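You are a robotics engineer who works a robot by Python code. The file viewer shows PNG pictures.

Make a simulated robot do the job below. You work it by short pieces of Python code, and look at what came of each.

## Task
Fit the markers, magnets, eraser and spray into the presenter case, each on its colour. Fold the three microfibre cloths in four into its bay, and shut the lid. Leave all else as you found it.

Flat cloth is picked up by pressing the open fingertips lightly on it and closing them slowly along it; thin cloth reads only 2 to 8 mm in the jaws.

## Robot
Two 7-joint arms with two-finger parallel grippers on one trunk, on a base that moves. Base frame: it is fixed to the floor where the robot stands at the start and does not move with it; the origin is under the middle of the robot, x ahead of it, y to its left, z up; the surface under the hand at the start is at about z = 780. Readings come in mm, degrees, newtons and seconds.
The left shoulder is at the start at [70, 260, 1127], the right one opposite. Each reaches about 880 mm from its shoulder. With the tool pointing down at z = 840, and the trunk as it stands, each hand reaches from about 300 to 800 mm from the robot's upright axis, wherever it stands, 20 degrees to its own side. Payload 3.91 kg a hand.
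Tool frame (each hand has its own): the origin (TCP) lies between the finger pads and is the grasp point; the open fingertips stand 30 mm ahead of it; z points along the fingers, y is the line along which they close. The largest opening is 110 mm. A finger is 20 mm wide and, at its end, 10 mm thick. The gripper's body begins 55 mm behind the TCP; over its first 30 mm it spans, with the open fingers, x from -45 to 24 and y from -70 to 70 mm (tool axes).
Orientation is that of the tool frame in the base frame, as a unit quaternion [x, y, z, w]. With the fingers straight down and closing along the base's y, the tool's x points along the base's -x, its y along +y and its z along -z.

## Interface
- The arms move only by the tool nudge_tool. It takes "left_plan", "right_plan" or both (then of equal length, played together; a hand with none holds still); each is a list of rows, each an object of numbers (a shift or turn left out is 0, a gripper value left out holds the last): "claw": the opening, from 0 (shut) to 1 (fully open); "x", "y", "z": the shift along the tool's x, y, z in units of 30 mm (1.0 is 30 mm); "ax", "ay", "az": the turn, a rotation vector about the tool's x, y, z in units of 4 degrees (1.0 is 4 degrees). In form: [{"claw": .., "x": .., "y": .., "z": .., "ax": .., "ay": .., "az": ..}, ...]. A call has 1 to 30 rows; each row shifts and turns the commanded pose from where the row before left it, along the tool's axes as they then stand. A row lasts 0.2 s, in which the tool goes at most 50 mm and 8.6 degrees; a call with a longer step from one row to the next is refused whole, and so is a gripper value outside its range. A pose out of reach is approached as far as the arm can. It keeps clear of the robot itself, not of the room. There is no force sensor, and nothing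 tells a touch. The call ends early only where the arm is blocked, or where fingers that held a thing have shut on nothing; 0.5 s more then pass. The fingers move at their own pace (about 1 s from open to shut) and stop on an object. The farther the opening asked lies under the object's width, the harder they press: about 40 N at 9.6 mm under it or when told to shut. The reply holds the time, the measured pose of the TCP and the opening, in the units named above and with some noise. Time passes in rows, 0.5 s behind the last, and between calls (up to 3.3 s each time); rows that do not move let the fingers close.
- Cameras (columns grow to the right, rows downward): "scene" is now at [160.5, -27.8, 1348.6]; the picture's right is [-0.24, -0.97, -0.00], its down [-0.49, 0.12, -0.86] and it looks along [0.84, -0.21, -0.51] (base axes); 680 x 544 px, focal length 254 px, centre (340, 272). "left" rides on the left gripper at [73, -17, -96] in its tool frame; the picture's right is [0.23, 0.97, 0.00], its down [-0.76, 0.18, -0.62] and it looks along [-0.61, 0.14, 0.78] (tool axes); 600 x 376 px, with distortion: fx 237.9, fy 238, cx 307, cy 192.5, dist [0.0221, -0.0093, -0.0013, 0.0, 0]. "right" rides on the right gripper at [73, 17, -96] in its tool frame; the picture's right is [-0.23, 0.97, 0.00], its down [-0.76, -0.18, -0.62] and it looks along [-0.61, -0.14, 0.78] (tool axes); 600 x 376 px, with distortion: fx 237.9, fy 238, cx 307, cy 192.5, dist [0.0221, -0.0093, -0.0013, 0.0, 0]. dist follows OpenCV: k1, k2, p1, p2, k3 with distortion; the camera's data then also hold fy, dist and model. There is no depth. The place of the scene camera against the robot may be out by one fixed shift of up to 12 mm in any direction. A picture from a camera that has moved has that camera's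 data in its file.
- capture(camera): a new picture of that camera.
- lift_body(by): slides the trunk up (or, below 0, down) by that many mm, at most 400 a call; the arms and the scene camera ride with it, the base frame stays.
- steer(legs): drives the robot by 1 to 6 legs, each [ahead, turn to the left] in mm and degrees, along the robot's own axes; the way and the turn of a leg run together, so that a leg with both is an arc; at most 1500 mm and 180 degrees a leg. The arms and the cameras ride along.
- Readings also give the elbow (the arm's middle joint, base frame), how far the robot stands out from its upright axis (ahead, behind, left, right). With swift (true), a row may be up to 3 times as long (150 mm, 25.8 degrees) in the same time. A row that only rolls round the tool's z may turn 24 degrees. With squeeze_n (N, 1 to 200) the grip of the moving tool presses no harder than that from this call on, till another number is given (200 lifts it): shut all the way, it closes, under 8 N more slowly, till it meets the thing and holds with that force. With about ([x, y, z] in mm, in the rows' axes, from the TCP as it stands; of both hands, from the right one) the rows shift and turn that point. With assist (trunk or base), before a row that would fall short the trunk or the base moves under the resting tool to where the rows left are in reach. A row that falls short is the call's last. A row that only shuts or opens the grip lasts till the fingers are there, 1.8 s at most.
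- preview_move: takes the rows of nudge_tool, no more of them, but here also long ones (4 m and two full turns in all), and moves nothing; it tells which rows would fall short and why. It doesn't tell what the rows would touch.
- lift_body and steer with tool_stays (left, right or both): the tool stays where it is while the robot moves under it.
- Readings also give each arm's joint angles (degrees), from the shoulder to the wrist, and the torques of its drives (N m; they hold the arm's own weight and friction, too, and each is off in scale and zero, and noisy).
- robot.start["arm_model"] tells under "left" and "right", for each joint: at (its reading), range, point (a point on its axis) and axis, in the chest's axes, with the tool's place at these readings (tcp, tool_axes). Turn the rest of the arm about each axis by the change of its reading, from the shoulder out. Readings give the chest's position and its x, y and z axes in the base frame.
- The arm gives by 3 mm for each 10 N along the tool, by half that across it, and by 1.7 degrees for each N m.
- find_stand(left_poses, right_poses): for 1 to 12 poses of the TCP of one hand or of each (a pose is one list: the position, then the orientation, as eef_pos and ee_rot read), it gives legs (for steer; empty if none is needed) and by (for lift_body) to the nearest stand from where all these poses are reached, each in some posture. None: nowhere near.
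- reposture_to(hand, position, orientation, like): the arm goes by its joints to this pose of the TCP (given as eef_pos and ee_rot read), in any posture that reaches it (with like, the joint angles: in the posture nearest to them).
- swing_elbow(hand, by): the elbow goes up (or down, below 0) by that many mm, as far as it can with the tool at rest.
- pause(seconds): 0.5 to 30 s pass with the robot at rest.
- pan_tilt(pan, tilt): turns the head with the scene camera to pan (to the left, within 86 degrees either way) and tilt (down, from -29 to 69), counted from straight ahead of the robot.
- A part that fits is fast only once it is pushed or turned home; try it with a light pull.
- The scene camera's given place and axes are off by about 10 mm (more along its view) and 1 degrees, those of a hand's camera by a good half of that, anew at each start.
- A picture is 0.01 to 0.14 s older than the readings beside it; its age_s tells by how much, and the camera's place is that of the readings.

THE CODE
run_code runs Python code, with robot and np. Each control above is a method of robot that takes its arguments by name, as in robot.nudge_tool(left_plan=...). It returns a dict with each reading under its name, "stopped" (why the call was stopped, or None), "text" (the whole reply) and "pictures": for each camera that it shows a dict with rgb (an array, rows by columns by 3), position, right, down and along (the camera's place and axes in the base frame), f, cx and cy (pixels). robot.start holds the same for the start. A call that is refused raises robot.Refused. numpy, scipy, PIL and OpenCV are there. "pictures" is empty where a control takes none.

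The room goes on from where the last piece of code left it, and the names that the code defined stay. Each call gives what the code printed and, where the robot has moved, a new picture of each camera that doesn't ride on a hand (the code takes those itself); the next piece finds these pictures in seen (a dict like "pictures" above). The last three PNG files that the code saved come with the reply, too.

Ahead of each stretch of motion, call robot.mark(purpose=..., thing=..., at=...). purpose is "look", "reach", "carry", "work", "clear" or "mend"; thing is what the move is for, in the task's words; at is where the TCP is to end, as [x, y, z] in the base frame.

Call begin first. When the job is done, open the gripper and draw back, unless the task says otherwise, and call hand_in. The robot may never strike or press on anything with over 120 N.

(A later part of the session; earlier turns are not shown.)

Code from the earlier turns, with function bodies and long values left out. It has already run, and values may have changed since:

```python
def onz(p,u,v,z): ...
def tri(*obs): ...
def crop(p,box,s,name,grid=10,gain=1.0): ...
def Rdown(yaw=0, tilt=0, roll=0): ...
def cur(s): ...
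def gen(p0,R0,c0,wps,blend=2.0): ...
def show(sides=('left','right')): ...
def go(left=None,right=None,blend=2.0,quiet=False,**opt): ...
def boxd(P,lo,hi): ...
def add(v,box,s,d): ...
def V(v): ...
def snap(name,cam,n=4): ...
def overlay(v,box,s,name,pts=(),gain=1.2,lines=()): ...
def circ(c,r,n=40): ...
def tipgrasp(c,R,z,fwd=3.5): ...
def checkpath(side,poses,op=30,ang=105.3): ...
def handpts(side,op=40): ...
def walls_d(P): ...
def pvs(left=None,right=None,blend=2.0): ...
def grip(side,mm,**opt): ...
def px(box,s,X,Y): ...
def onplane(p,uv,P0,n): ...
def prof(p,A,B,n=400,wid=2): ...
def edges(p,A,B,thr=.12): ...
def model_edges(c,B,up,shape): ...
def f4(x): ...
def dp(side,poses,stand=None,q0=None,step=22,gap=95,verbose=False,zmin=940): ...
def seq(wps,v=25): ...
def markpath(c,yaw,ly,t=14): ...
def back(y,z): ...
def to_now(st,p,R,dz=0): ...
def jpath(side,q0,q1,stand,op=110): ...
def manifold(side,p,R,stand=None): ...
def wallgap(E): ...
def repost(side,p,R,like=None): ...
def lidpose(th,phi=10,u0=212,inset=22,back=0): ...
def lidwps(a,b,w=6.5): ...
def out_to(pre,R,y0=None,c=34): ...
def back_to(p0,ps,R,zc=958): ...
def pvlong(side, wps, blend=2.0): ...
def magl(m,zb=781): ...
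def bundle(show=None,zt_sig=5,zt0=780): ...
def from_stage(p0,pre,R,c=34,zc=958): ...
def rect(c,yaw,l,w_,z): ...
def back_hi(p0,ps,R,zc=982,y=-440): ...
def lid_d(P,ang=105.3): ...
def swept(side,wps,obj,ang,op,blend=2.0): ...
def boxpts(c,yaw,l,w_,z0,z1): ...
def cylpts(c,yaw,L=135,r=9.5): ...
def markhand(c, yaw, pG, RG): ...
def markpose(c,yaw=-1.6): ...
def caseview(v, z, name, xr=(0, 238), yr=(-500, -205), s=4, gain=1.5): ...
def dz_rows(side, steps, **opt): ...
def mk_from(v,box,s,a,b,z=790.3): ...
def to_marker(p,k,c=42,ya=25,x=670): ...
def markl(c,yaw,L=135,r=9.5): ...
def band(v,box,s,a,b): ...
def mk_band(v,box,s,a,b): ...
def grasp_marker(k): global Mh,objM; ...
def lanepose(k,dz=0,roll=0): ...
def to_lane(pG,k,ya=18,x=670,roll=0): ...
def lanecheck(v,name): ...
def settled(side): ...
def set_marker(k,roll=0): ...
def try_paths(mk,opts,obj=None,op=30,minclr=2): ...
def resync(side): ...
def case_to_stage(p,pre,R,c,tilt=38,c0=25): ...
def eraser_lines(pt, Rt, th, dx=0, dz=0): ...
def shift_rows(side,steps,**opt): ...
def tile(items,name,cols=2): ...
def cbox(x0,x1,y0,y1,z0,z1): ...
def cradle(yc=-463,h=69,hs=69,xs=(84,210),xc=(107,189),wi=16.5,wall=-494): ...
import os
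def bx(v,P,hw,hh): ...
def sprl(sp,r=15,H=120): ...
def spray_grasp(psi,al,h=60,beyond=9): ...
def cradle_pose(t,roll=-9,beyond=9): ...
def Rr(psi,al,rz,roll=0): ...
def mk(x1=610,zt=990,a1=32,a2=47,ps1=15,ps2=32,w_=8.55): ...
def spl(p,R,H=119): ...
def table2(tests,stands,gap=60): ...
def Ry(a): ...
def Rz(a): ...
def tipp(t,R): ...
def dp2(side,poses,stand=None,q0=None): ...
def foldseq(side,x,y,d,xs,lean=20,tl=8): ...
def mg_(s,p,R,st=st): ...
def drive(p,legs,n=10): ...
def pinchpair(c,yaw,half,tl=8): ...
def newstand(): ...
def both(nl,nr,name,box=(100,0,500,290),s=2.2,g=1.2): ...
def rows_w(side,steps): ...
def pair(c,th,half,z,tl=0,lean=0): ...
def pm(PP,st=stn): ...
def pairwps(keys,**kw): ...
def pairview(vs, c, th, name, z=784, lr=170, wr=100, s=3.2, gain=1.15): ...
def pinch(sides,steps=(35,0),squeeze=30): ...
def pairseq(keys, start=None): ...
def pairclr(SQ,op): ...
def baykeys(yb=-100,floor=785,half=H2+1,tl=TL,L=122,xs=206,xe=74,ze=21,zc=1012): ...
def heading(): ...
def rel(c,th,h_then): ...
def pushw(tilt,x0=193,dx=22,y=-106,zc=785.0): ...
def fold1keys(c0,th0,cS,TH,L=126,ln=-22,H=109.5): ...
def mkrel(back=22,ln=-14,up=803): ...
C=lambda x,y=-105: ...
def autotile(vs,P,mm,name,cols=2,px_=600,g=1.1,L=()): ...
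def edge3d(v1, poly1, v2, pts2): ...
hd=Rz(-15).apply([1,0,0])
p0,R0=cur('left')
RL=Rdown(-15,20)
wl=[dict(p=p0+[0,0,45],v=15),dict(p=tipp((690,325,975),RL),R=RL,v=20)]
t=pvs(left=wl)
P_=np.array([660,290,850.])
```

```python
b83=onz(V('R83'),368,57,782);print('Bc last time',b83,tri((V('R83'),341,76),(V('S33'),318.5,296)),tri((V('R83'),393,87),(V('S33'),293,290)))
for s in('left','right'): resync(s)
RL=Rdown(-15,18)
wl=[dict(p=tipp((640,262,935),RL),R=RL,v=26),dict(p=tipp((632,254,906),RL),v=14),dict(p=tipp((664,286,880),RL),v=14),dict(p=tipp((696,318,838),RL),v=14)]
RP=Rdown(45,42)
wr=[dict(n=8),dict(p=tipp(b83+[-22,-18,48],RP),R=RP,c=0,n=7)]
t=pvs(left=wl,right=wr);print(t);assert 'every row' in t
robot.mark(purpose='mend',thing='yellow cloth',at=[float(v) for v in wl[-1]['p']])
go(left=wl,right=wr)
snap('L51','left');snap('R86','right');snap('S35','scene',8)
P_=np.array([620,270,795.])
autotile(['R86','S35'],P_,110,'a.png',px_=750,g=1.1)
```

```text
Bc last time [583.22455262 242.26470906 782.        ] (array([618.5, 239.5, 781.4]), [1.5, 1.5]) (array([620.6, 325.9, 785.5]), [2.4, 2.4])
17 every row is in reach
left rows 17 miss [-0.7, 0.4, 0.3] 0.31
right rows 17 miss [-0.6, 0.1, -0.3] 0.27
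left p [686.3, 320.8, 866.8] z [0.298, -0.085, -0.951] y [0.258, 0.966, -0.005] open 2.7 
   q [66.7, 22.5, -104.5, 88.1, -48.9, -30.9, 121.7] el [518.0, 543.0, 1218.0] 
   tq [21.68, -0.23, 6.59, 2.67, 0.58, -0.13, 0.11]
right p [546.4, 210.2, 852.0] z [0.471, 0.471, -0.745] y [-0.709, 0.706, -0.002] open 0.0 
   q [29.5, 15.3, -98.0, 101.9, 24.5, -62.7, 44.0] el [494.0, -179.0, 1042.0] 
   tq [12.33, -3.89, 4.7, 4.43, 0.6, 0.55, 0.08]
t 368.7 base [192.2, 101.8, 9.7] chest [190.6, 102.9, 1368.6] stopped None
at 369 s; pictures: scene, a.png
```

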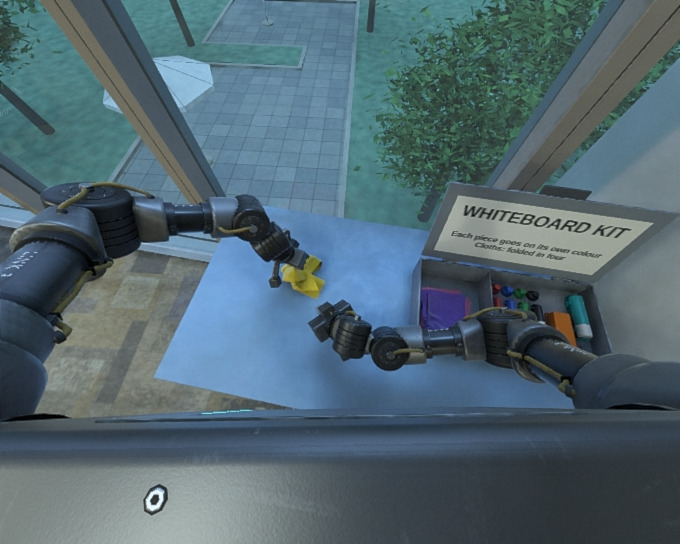

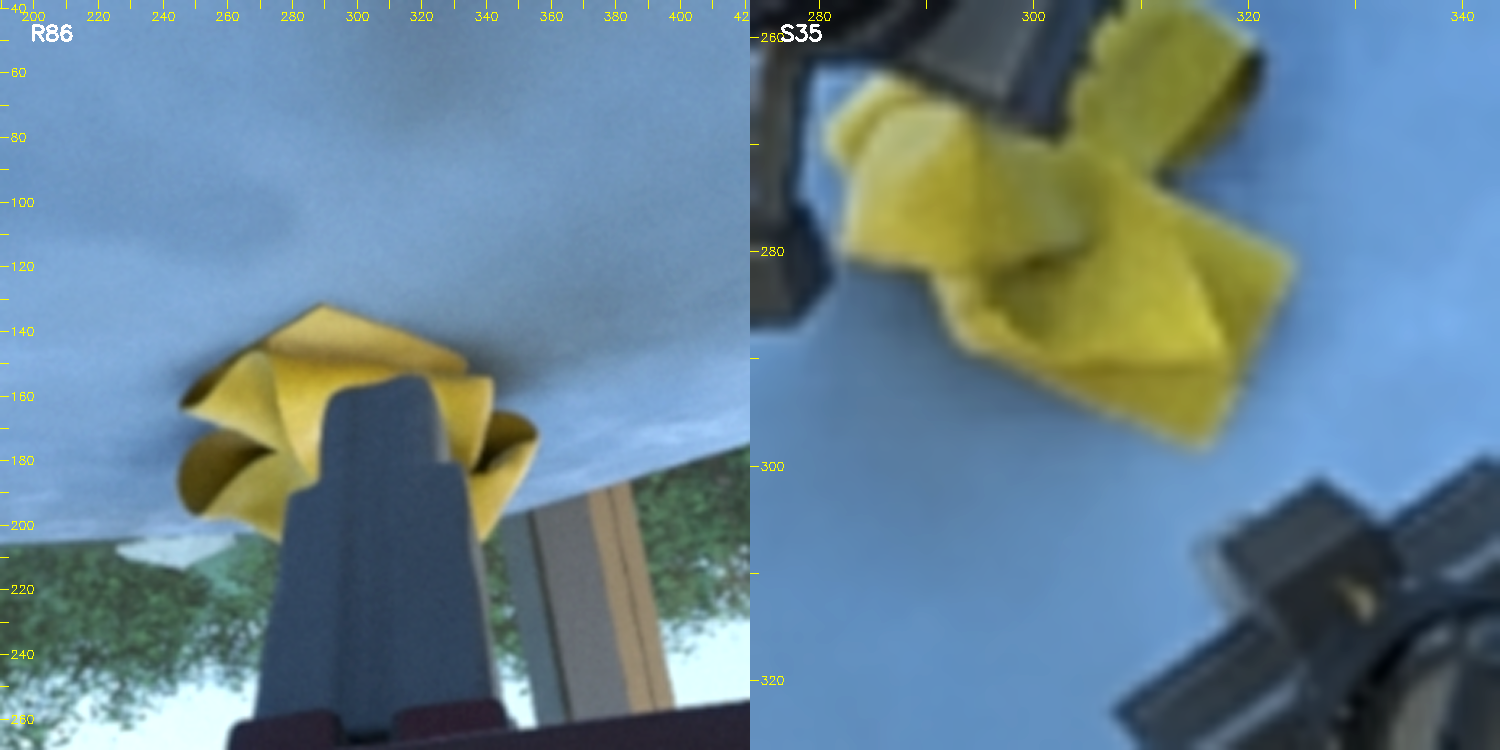

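```python
Bc=onz(V('R86'),289,131.5,782);print(Bc,onz(V('S35'),316.3,298.5,782),tri((V('R86'),270,146),(V('S35'),318.5,290.5)))
for s in('left','right'): resync(s)
hd=Rz(45).apply([1,0,0]);ct=Bc+11*Rz(35).apply([1,0,0]);a=np.radians(42)
def pinp(z): return tipp([*(ct[:2]+10*np.cos(a)*hd[:2]),z+10*np.sin(a)],RP)
wr=[dict(p=pinp(800),R=RP,v=24),dict(p=pinp(778.3),v=9)]
t=pvs(right=wr);print(t,pairclr({'right':gen(*cur('right'),0,wr)},2));assert 'every row' in t
robot.mark(purpose='work',thing='yellow cloth',at=[float(v) for v in wr[-1]['p']])
go(right=wr);p,R=settled('right');print('contact',p+R.apply([10,0,30]))
tl_=cur('left')[0]+30*cur('left')[1].as_matrix()[:,2];print(np.linalg.norm(tl_-ct))
tgt=ct+232*np.array([np.cos(np.radians(38))*np.cos(np.radians(42)),np.cos(np.radians(38))*np.sin(np.radians(42)),np.sin(np.radians(38))]);print(tgt)
RL=Rdown(-12,22);wl=[dict(p=tipp(tgt,RL),R=RL,v=14)];t=pvs(left=wl);print(t);assert 'every row' in t
robot.mark(purpose='work',thing='yellow cloth',at=[float(v) for v in wl[-1]['p']])
go(left=wl)
snap('L52','left');snap('R87','right');snap('S36','scene',8)
P_=np.array([680,310,840.])
autotile(['R87','S36','L52'],P_,170,'a.png',px_=650,g=1.1,cols=3)
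```

```text
[605.80065865 244.12641426 782.        ] [607.07658381 245.56136838 782.        ] (array([635.9, 242.5, 782.8]), [1.6, 1.6])
8 every row is in reach {'right': [253.6, 158.8]}
right rows 8 miss [0.4, -0.4, 3.2] 0.36
right p [606.3, 241.1, 810.5] z [0.474, 0.478, -0.74] y [-0.709, 0.705, 0.001] open 0.0 
   q [28.9, 10.2, -87.8, 84.4, 9.2, -50.6, 50.5] el [491.0, -146.0, 1039.0] 
   tq [10.49, -3.8, 1.25, 2.75, -0.27, 0.01, 0.0]
t 370.7 base [192.2, 101.8, 9.7] chest [189.7, 102.2, 1369.1] stopped None
contact [615.39193992 250.14696912 781.85193729]
118.99167875500241
[750.67194957 372.76520537 924.83346228]
11 every row is in reach
left rows 11 miss [-0.6, -0.7, -0.6] 0.41
left p [739.1, 374.4, 952.0] z [0.368, -0.079, -0.926] y [0.214, 0.977, 0.001] open 2.7 
   q [75.3, 28.8, -100.6, 90.4, -53.3, -25.9, 122.1] el [516.0, 582.0, 1275.0] 
   tq [23.84, 0.93, 8.37, 1.39, 0.92, -0.75, 0.0]
t 373.1 base [192.2, 101.8, 9.7] chest [190.0, 102.8, 1368.6] stopped None
at 373 s; pictures: scene, a.png
```

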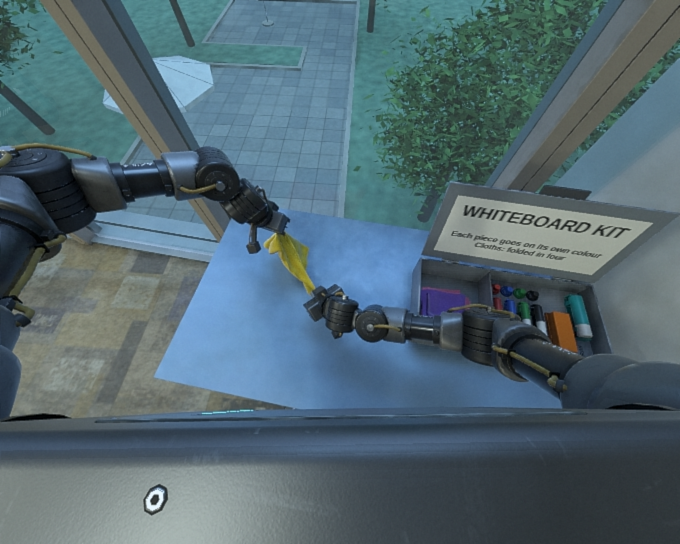

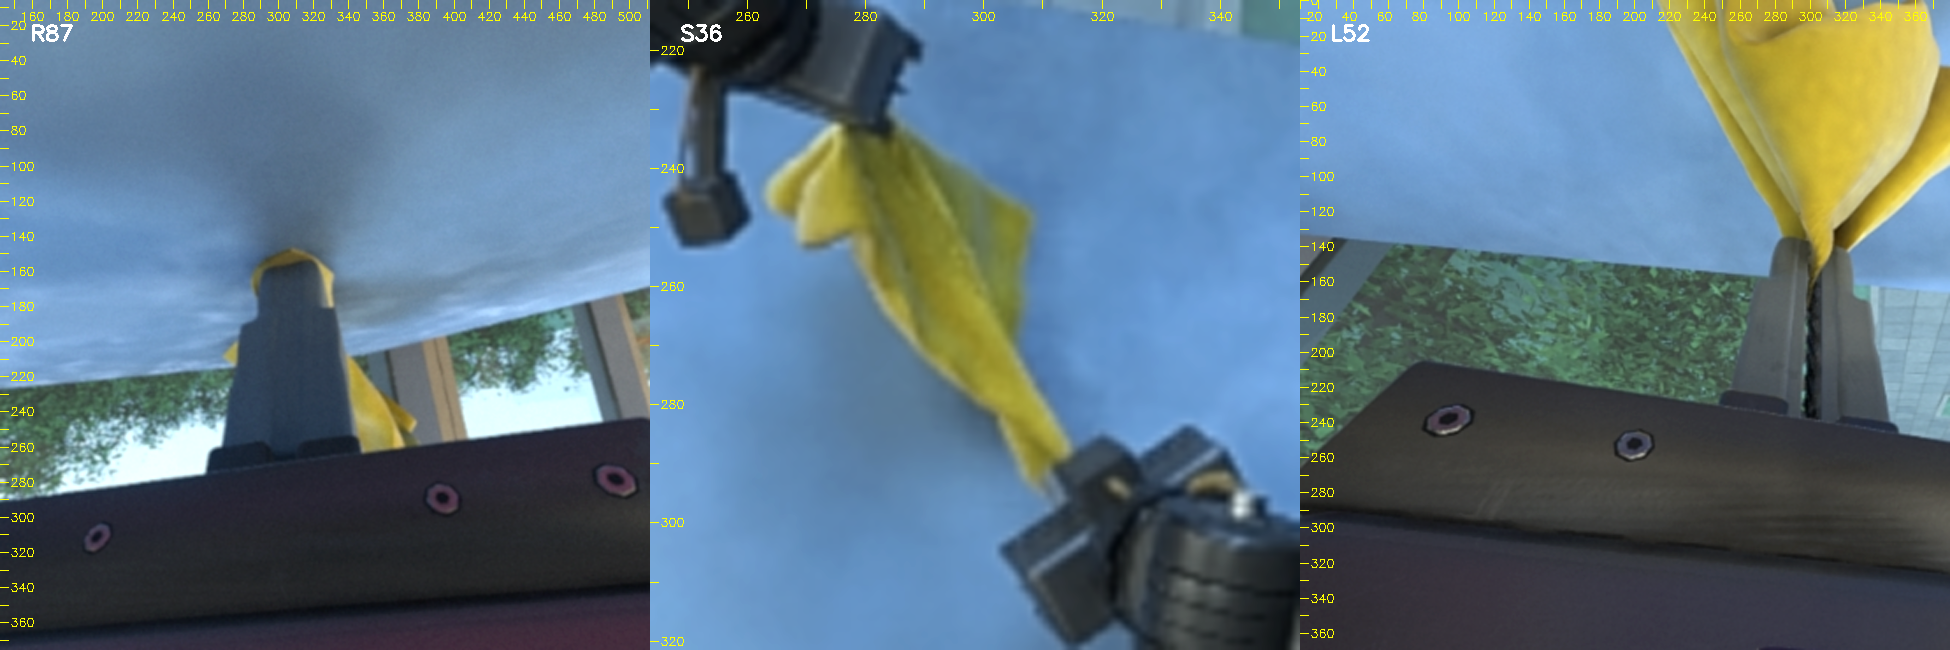

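```python
snap('L53','left',6);snap('S37','scene',12)
tile([('L53',(180,0,440,200),4,1.1),('S37',(255,222,325,300),11,1.15)],'a.png');os.remove('_t.png')
crop(V('R87'),(250,130,400,275),6,'b.png',gain=1.3)
```

```text
at 373 s; pictures: b.png
```

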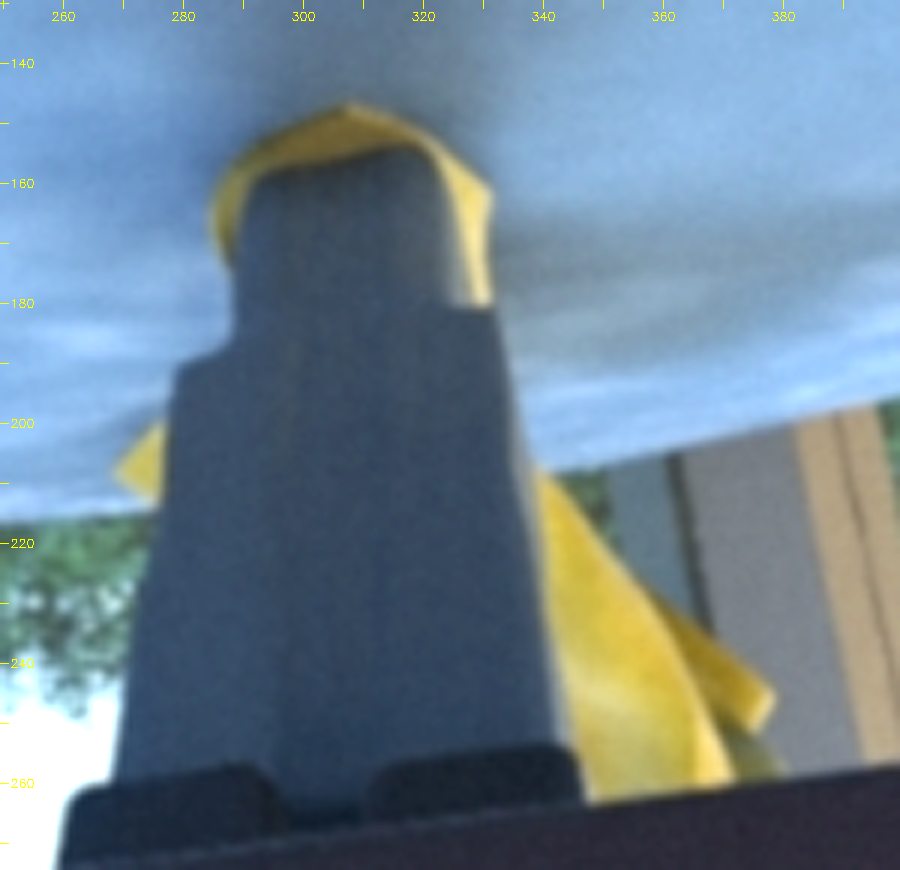

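View a.png

```text
The path a.png is not an absolute path, it should start with `/`. Maybe you meant /a.png?
```

```python
tile([('L53',(180,0,440,200),4,1.1),('S37',(255,222,325,300),11,1.15)],'c.png');os.remove('_t.png');print(os.getcwd())
```

```text
/workdir/runs/start0
at 373 s; pictures: none, as the robot has not moved
```

View /workdir/runs/start0/c.png

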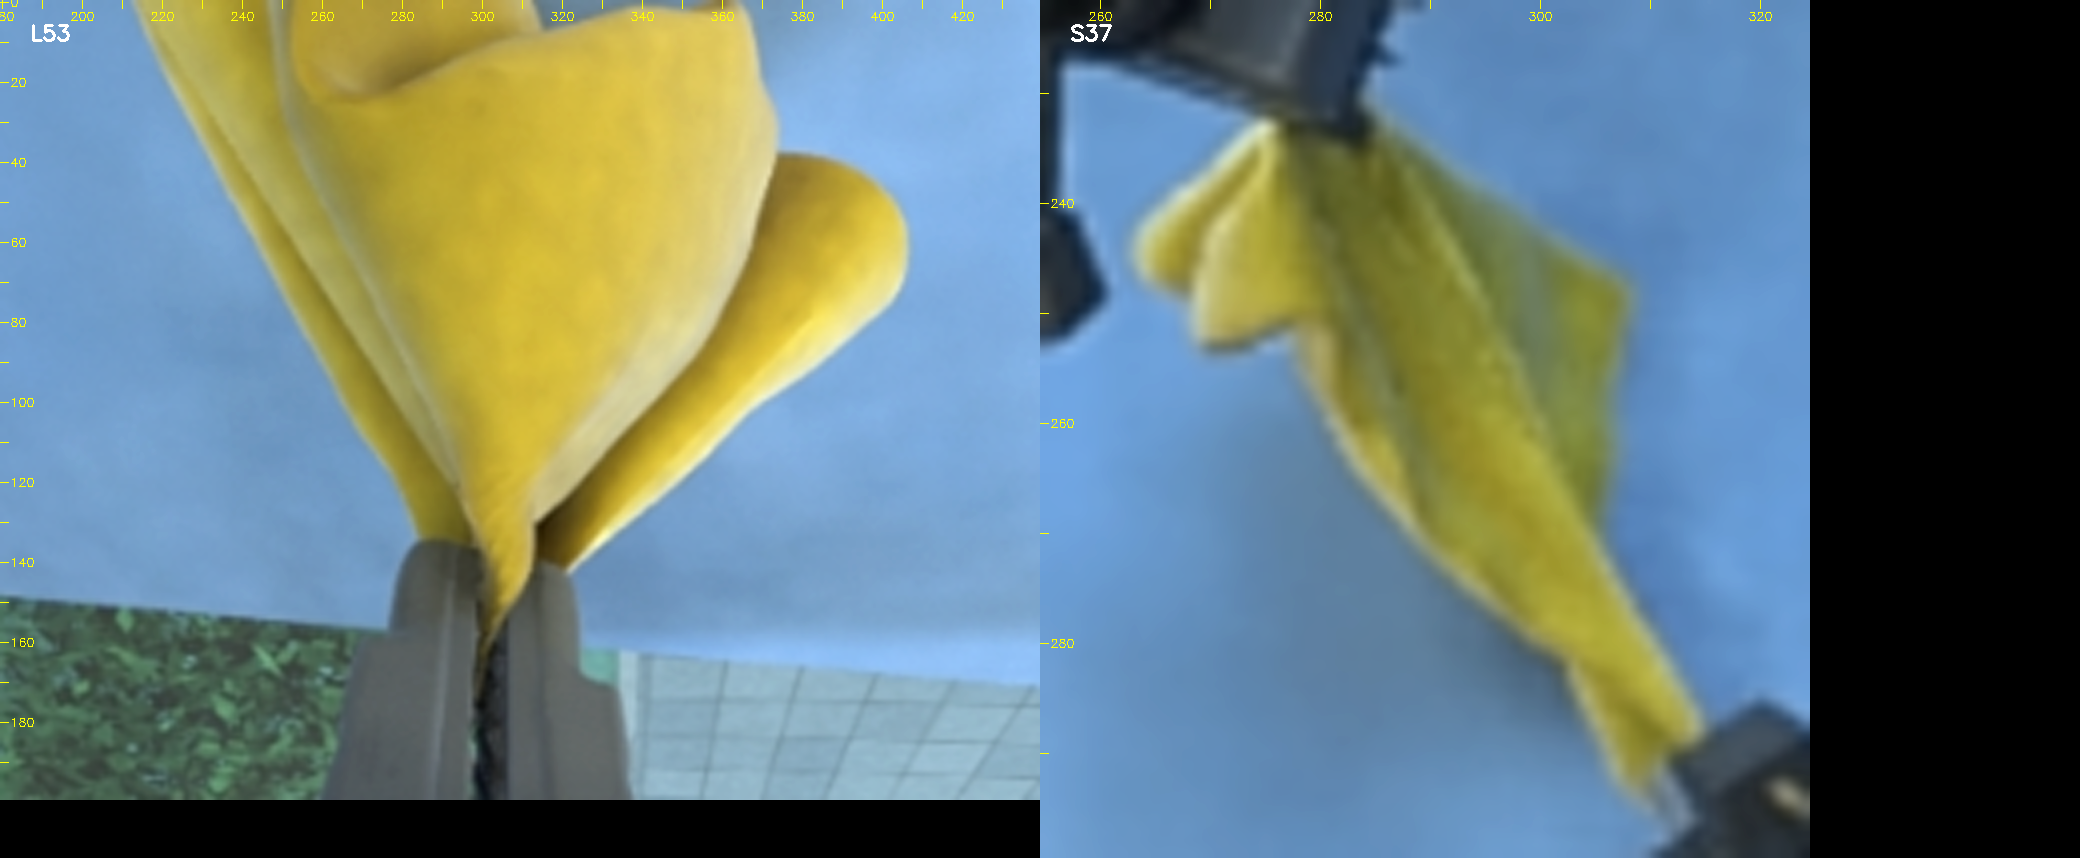

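```python
snap('L54','left',6);snap('R88','right',6);snap('S38','scene',6)
show()
crop(V('S38'),(180,140,460,364),5,'a.png',gain=1.1,grid=10)
crop(V('L54'),(0,0,600,376),3,'b.png',gain=1.1,grid=20)
crop(V('R88'),(0,0,600,376),3,'c.png',gain=1.1,grid=20)
```

```text
left p [739.1, 374.4, 952.0] z [0.368, -0.079, -0.926] y [0.214, 0.977, 0.001] open 2.7 
   q [75.3, 28.8, -100.6, 90.4, -53.3, -25.9, 122.1] el [516.0, 582.0, 1275.0] 
   tq [23.84, 0.93, 8.37, 1.39, 0.92, -0.75, 0.0]
right p [606.4, 242.2, 810.5] z [0.474, 0.482, -0.737] y [-0.711, 0.704, 0.003] open 0.0 
   q [28.9, 10.2, -88.0, 84.5, 9.7, -50.4, 50.3] el [491.0, -146.0, 1038.0] 
   tq [10.17, -2.69, 0.92, 1.76, -0.42, -0.48, 0.06]
t 373.1 base [192.2, 101.8, 9.7] chest [190.0, 102.8, 1368.6] stopped None
at 373 s; pictures: a.png, b.png, c.png
```

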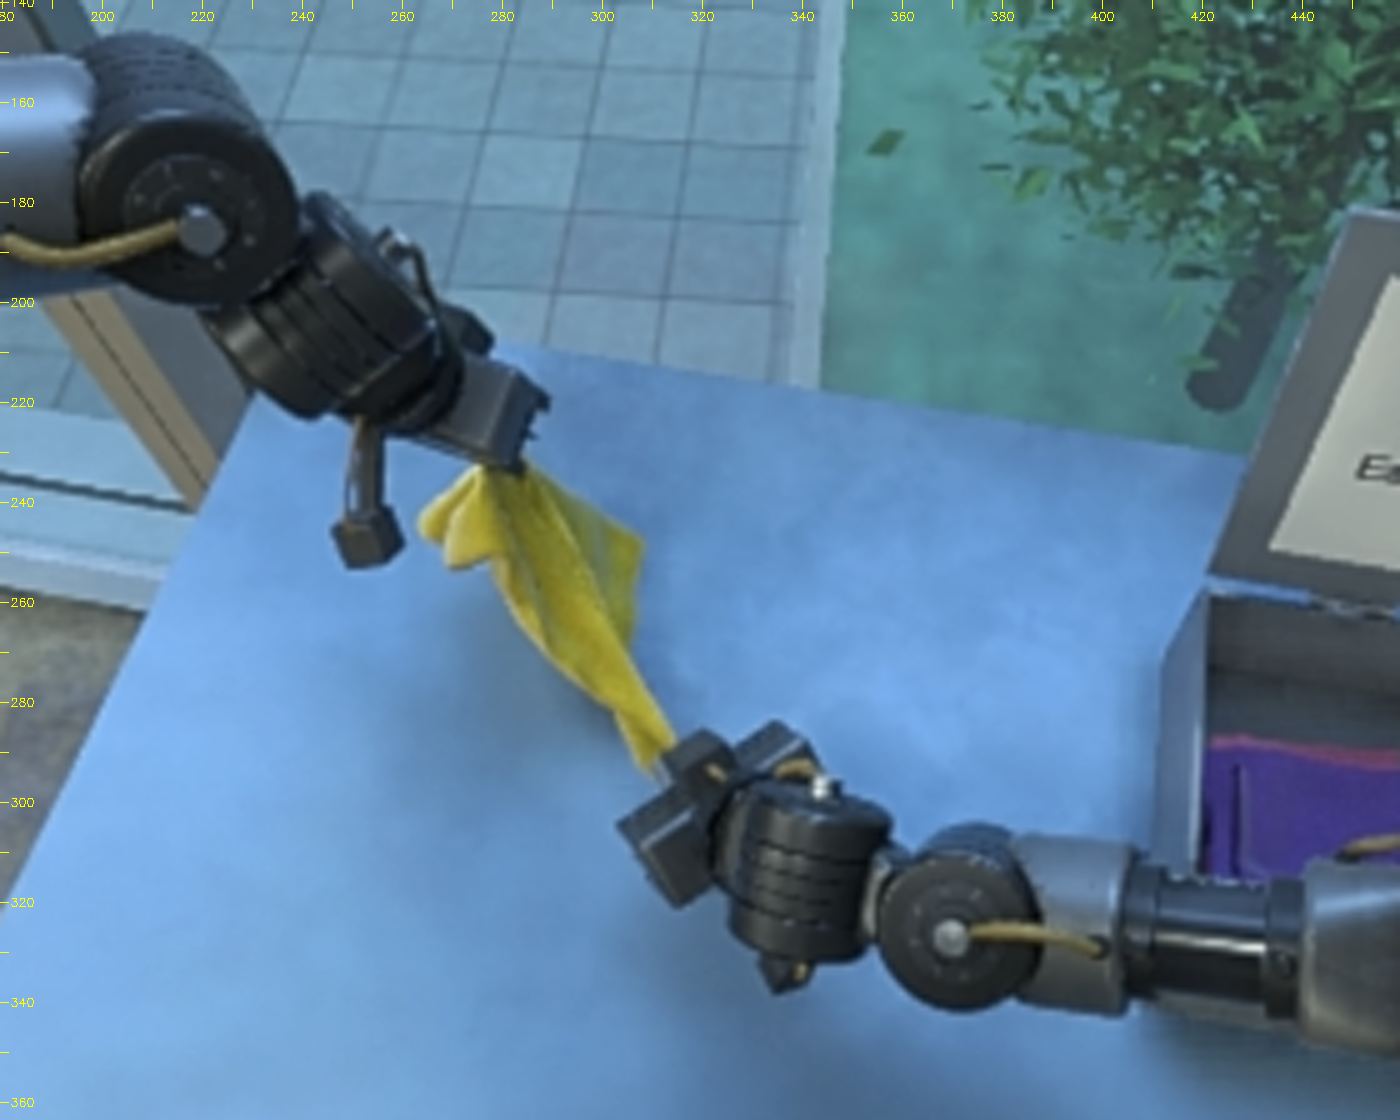

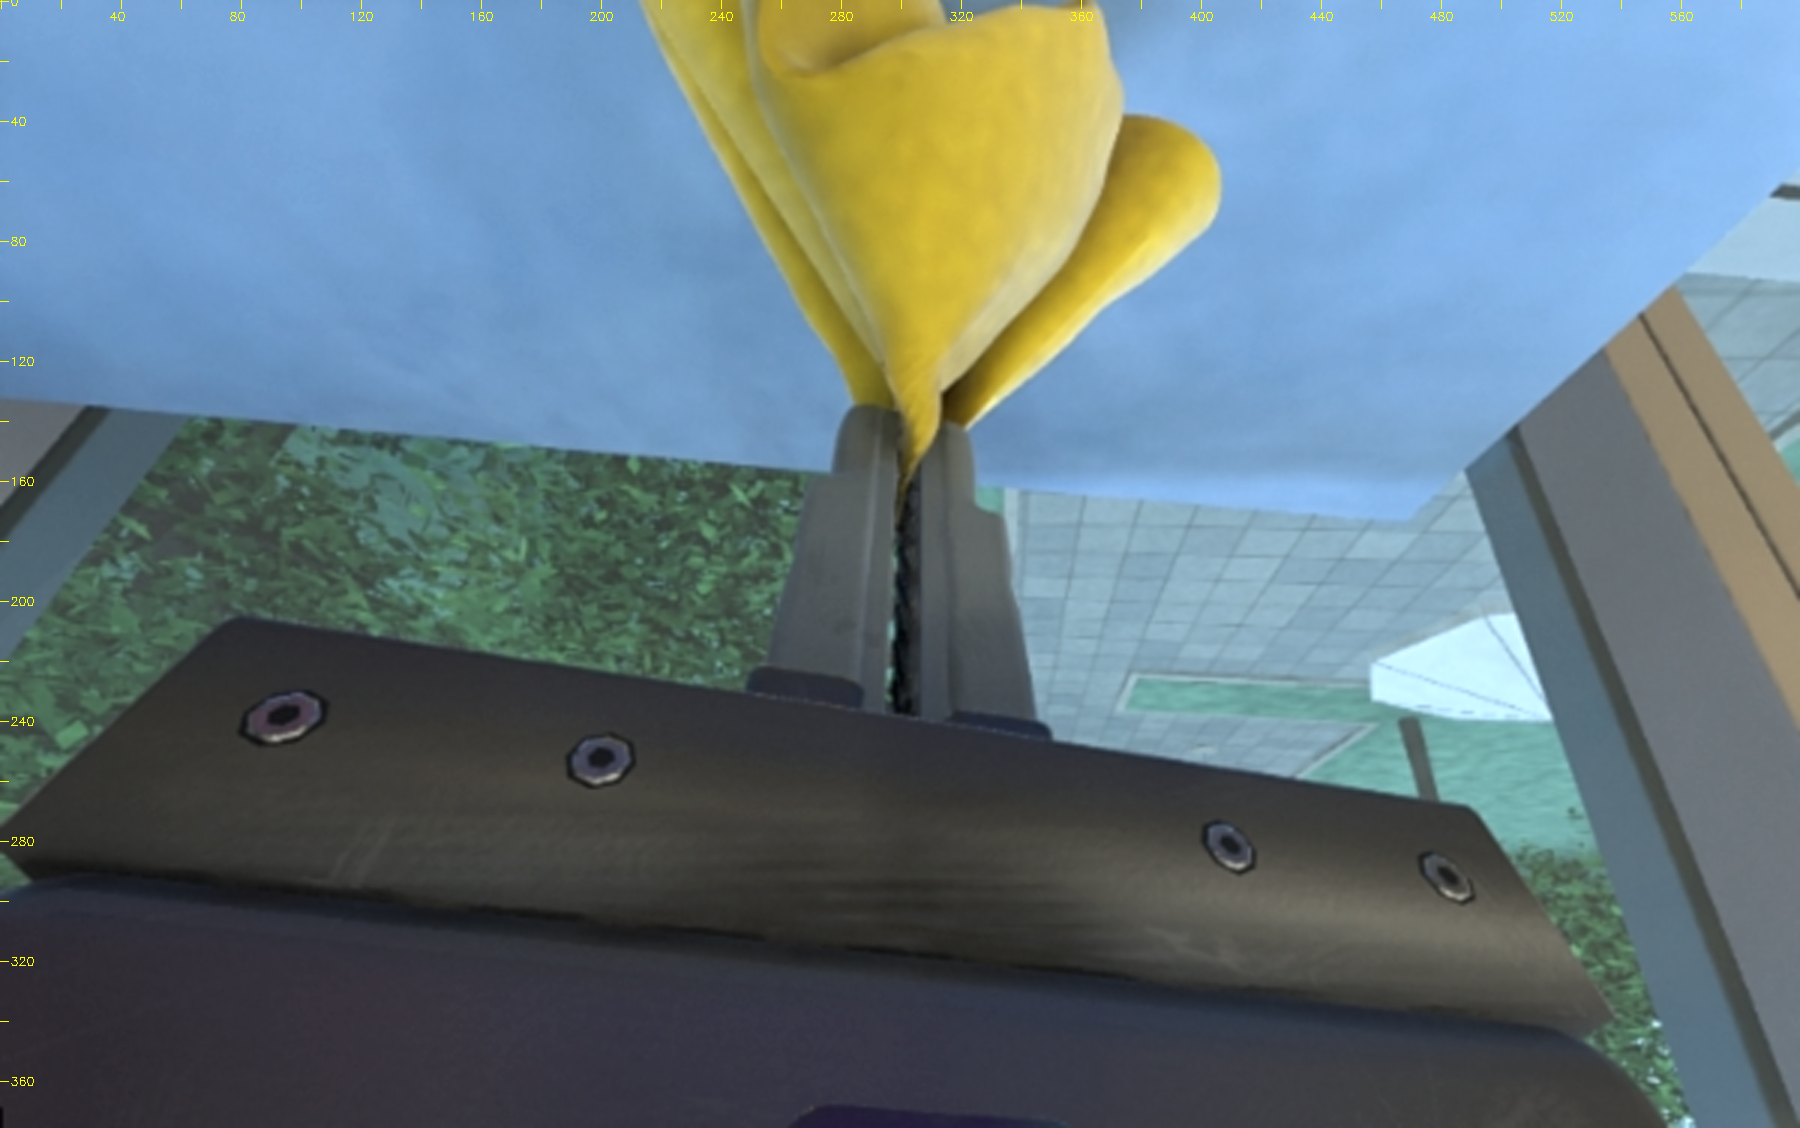

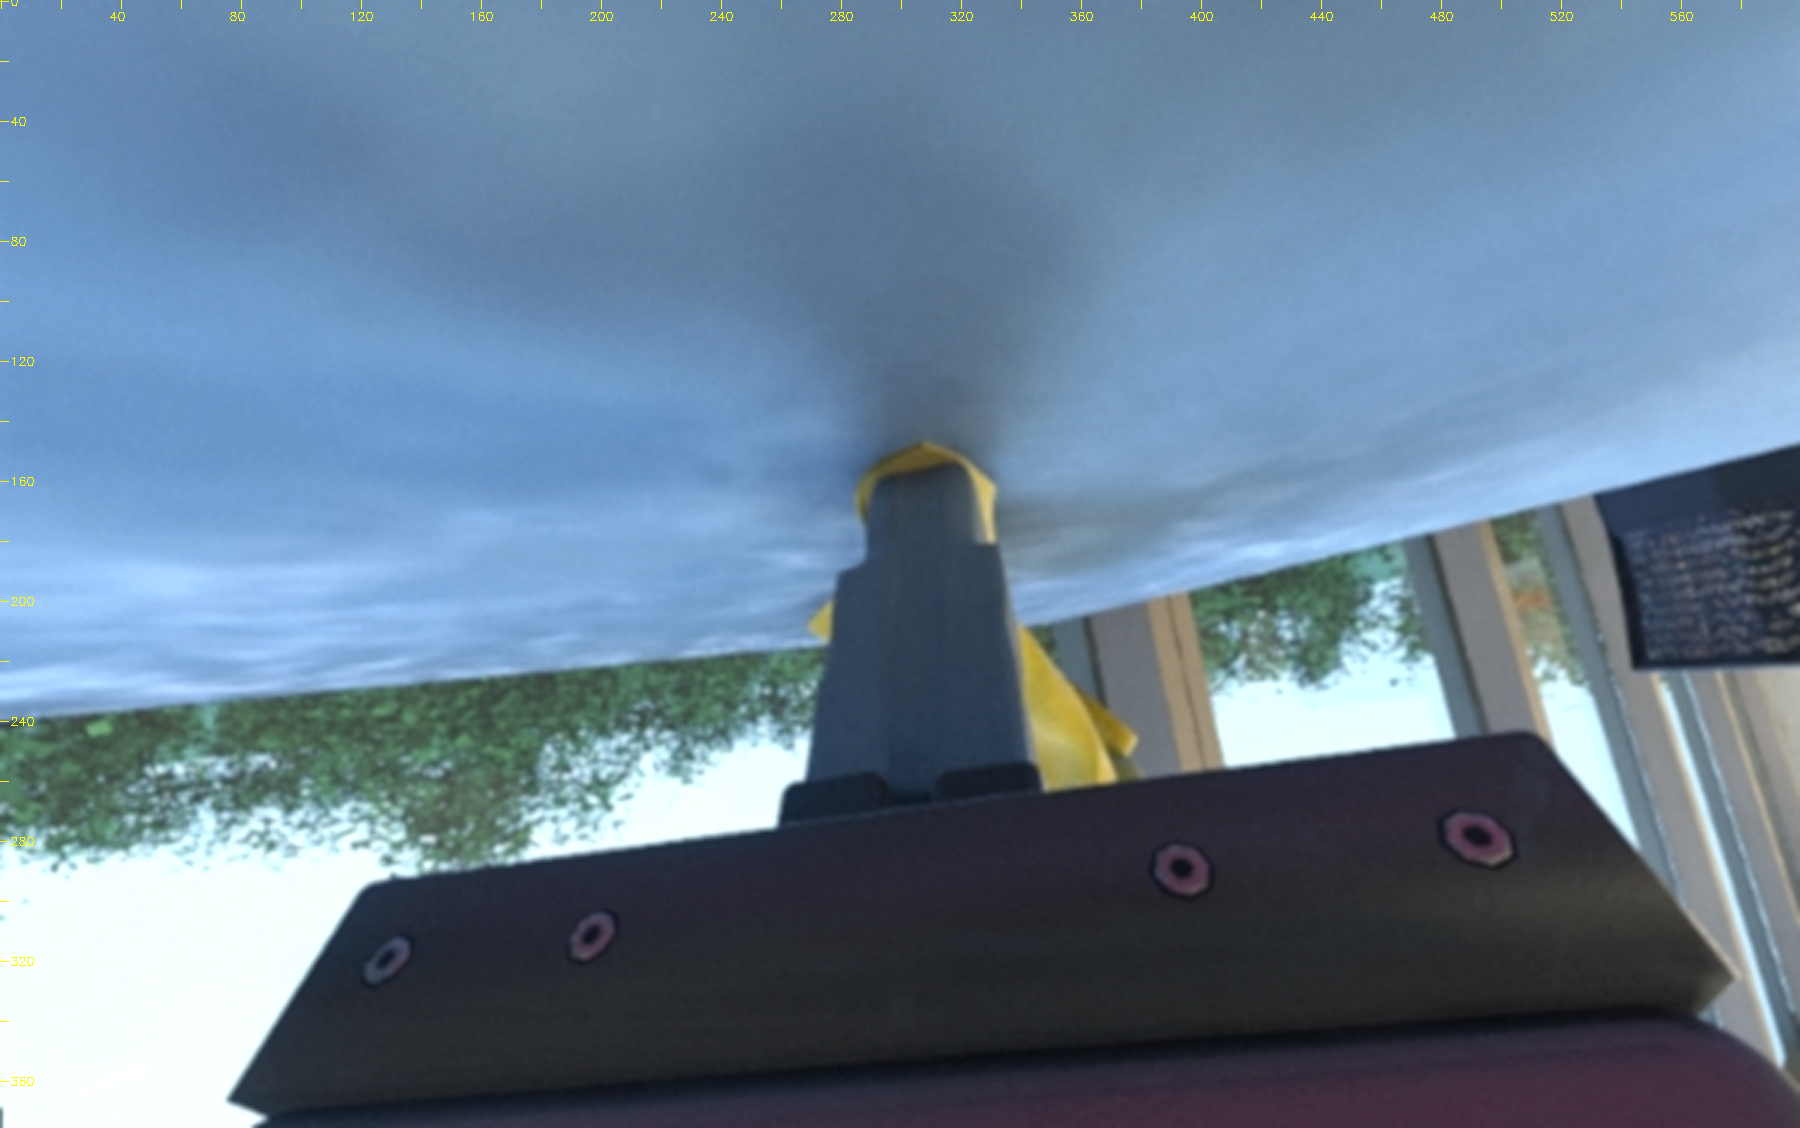

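```python
S=V('S38');Rr=V('R88');Ll=V('L54')
print('Q',tri((S,308,248),(Rr,269,208)))
print('roll',tri((S,263.5,244),(Rr,378,247)),tri((S,263.5,244),(Ll,405,55)))
print('roll2',tri((S,270,253),(Ll,365,3)))
print('cam',S['position'],Rr['position'],Ll['position'])
crop(S,(250,215,330,305),14,'a.png',gain=1.2,grid=5)
crop(Ll,(200,0,420,190),7,'b.png',gain=1.1,grid=10)
crop(Rr,(240,130,400,290),8,'c.png',gain=1.1,grid=10)
```

```text
Q (array([784.7, 309.6, 789.8]), [0.9, 0.9])
roll (array([729.8, 436.1, 863.1]), [1.6, 1.6]) (array([717.1, 426.5, 881.9]), [2.4, 2.4])
roll2 (array([694. , 400.1, 876.8]), [0.5, 0.5])
cam [ 324.43120476  130.08567105 1538.90870437] [506.90941384 168.15564661 827.05773215] [ 636.20442367  383.53709505 1016.22609197]
at 373 s; pictures: a.png, b.png, c.png
```

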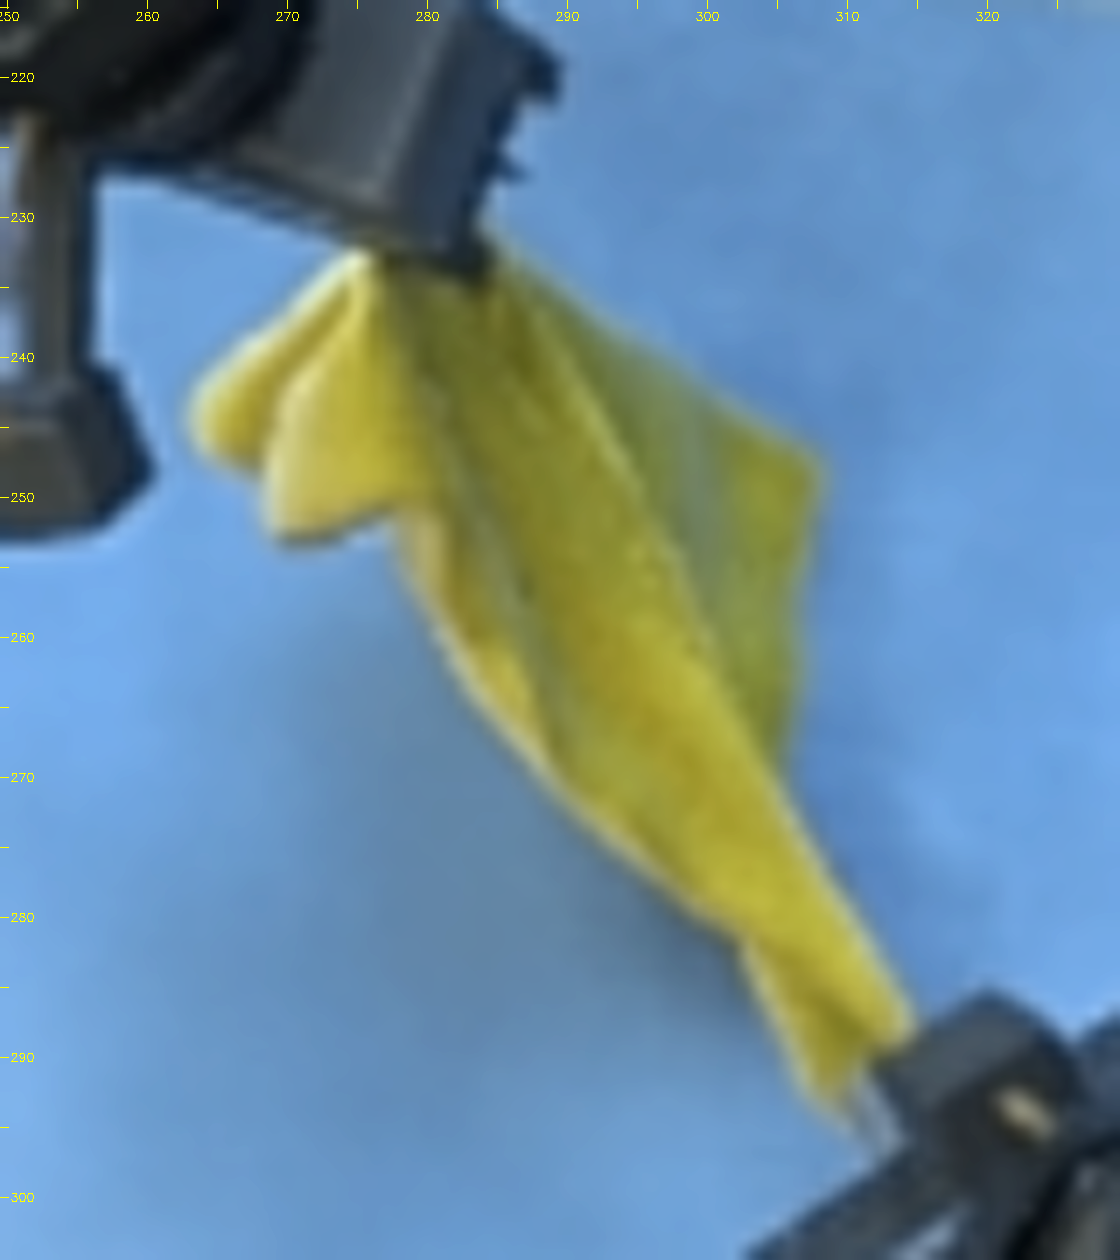

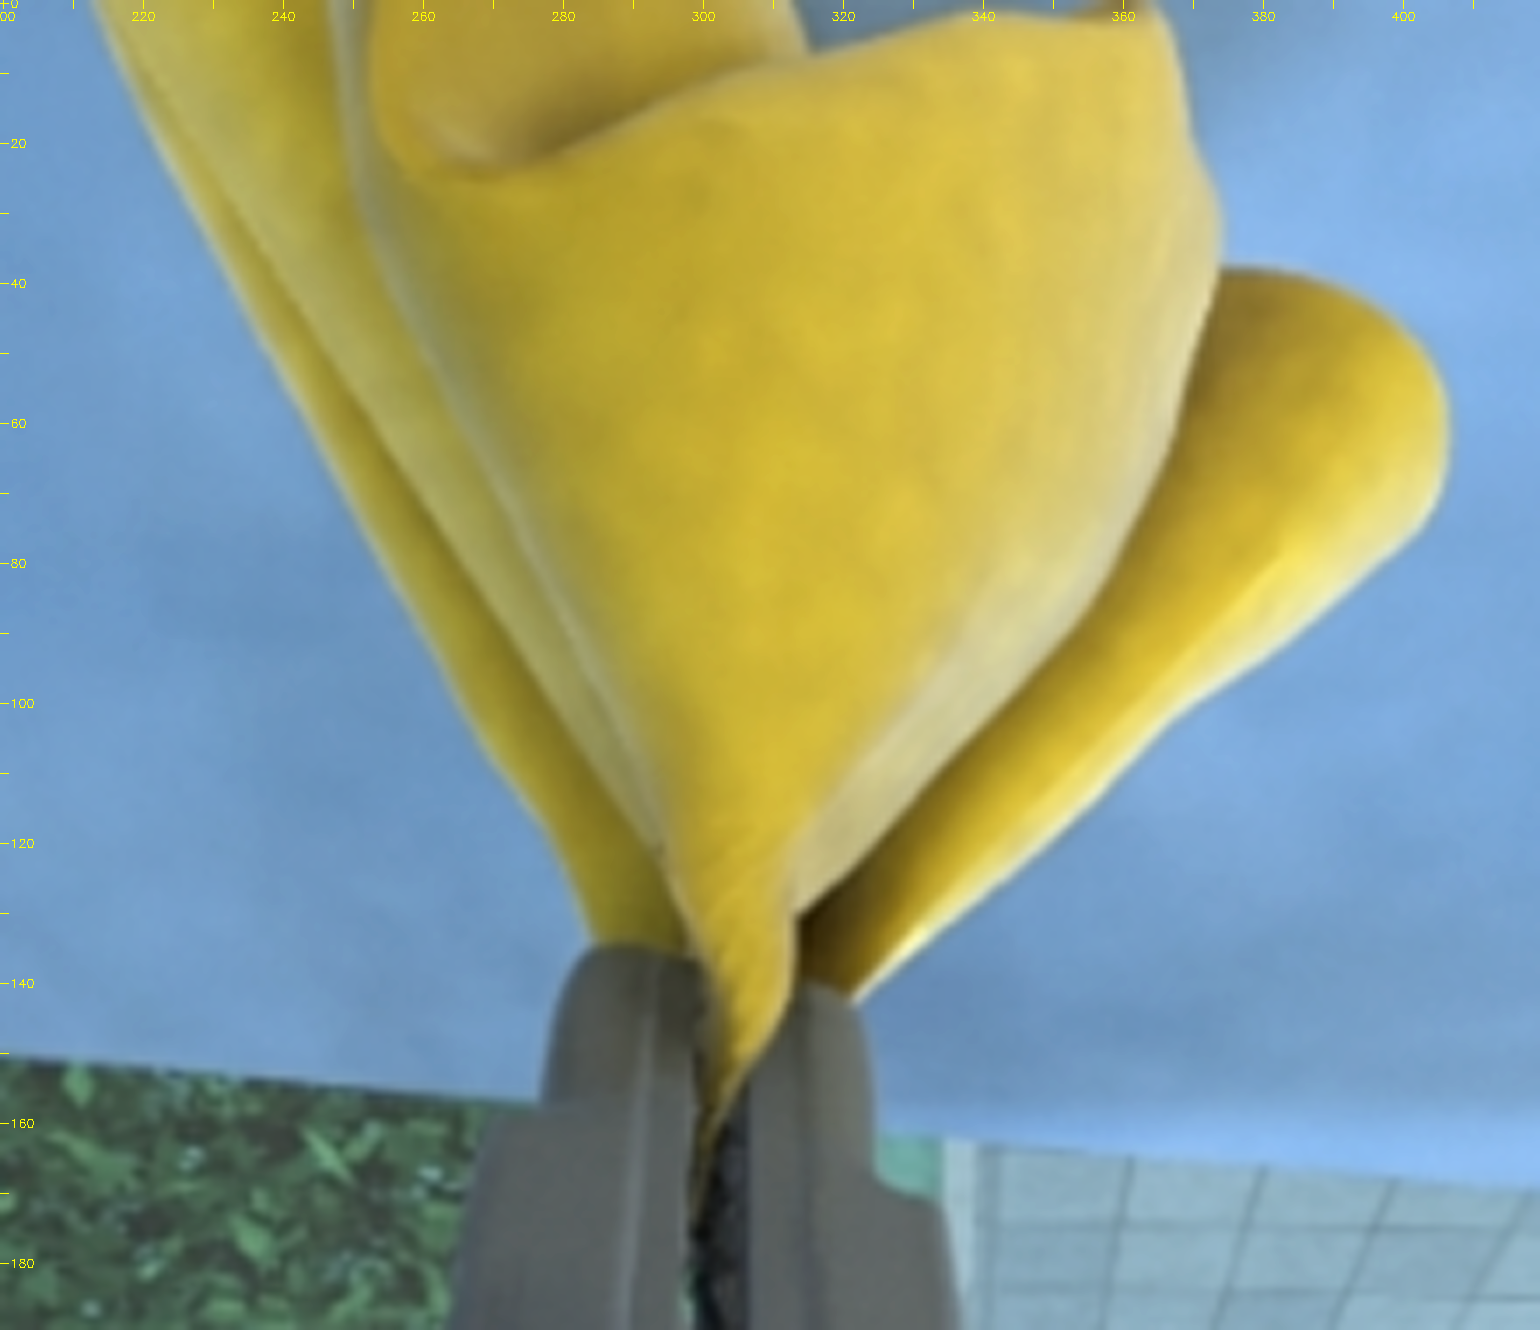

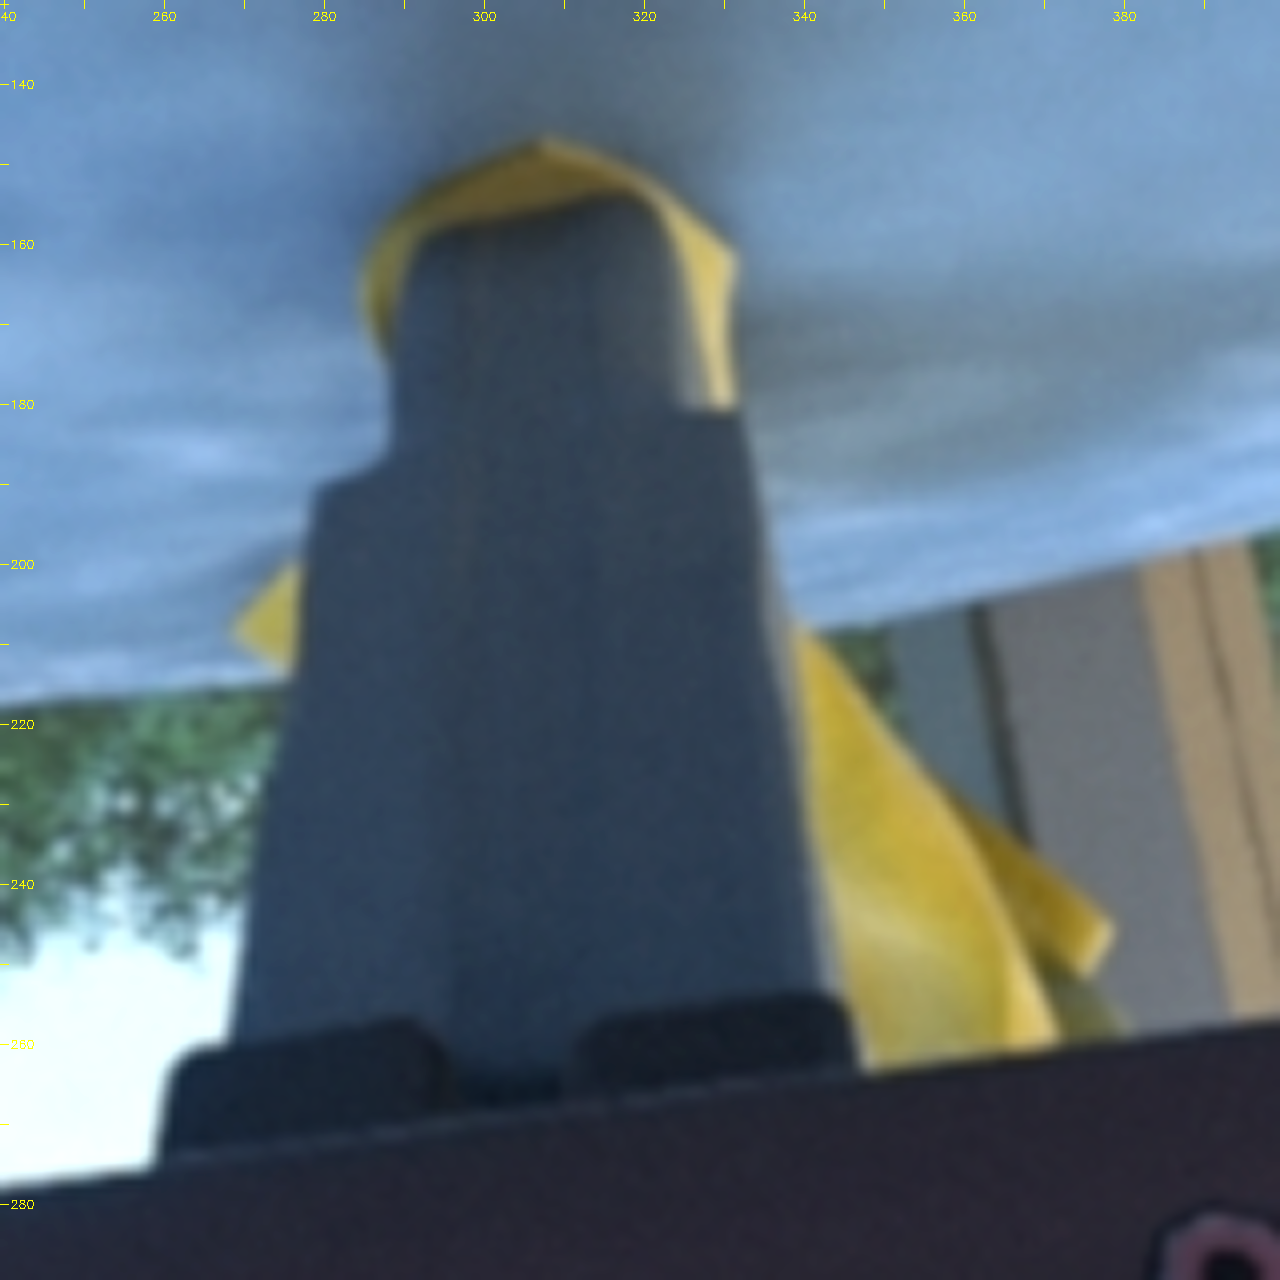

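```python
for s in ('left','right'):
    print(s,[j['range'] for j in robot.start['arm_model'][s]['joints']] if 'joints' in robot.start['arm_model'][s] else robot.start['arm_model'][s])
for px in [(308,248),(305,268),(302,281),(309,294),(315,288)]:
    print(px,onz(S,*px,785).round())
```

```text
left {'at': [161.94, -6.24, -140.15, 87.1, -25.01, 73.59, -164.32], 'range': [[-66.0, 170.0], [-23.0, 147.0], [-147.0, 147.0], [2.0, 144.0], [-84.0, 84.0], [-115.0, 115.0], [-172.0, 172.0]], 'point': [[69.8, 188.0, 0.0], [69.8, 260.4, 0.0], [104.8, 248.0, 107.3], [208.4, 199.5, 348.3], [384.6, 48.2, 318.7], [456.2, 28.1, 296.8], [456.2, 28.1, 241.8]], 'axis': [[0.0, -1.0, 0.0002], [-0.9508, 0.0001, 0.3099], [-0.308, 0.1086, -0.9452], [0.6352, 0.7631, -0.1194], [-0.2718, 0.0761, -0.9594], [0.2699, 0.9629, 0.0], [-0.0003, 0.0001, 1.0]], 'slides': [False, False, False, False, False, False, False], 'tcp': [456.2, 28.1, 106.8], 'tool_axes': [[-1.0, -0.0004, -0.0003], [-0.0004, 1.0, -0.0001], [0.0003, -0.0001, -1.0]]}
right {'at': [-20.36, 146.63, 27.83, 90.31, -83.49, 51.44, 118.39], 'range': [[-66.0, 170.0], [-23.0, 147.0], [-147.0, 147.0], [2.0, 144.0], [-84.0, 84.0], [-115.0, 115.0], [-172.0, 172.0]], 'point': [[69.8, -187.6, 0.1], [69.8, -259.9, 0.1], [102.8, -322.4, 89.0], [208.2, -456.0, 294.4], [430.2, -381.8, 302.1], [458.9, -435.2, 253.9], [458.9, -435.3, 198.9]], 'axis': [[0.0, -1.0, 0.0002], [-0.9376, 0.0001, 0.3478], [0.2905, -0.5499, 0.7831], [-0.2685, 0.7387, 0.6183], [0.2954, -0.5478, 0.7827], [0.8805, 0.474, -0.0005], [0.0001, -0.0013, -1.0]], 'slides': [False, False, False, False, False, False, False], 'tcp': [458.9, -435.5, 63.9], 'tool_axes': [[-1.0, 0.0016, -0.0001], [0.0016, 1.0, -0.0013], [0.0001, -0.0013, -1.0]]}
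(308, 248) [787. 312. 785.]
(305, 268) [707. 304. 785.]
(302, 281) [659. 304. 785.]
(309, 294) [617. 271. 785.]
(315, 288) [641. 256. 785.]
at 373 s; pictures: none, as the robot has not moved
```

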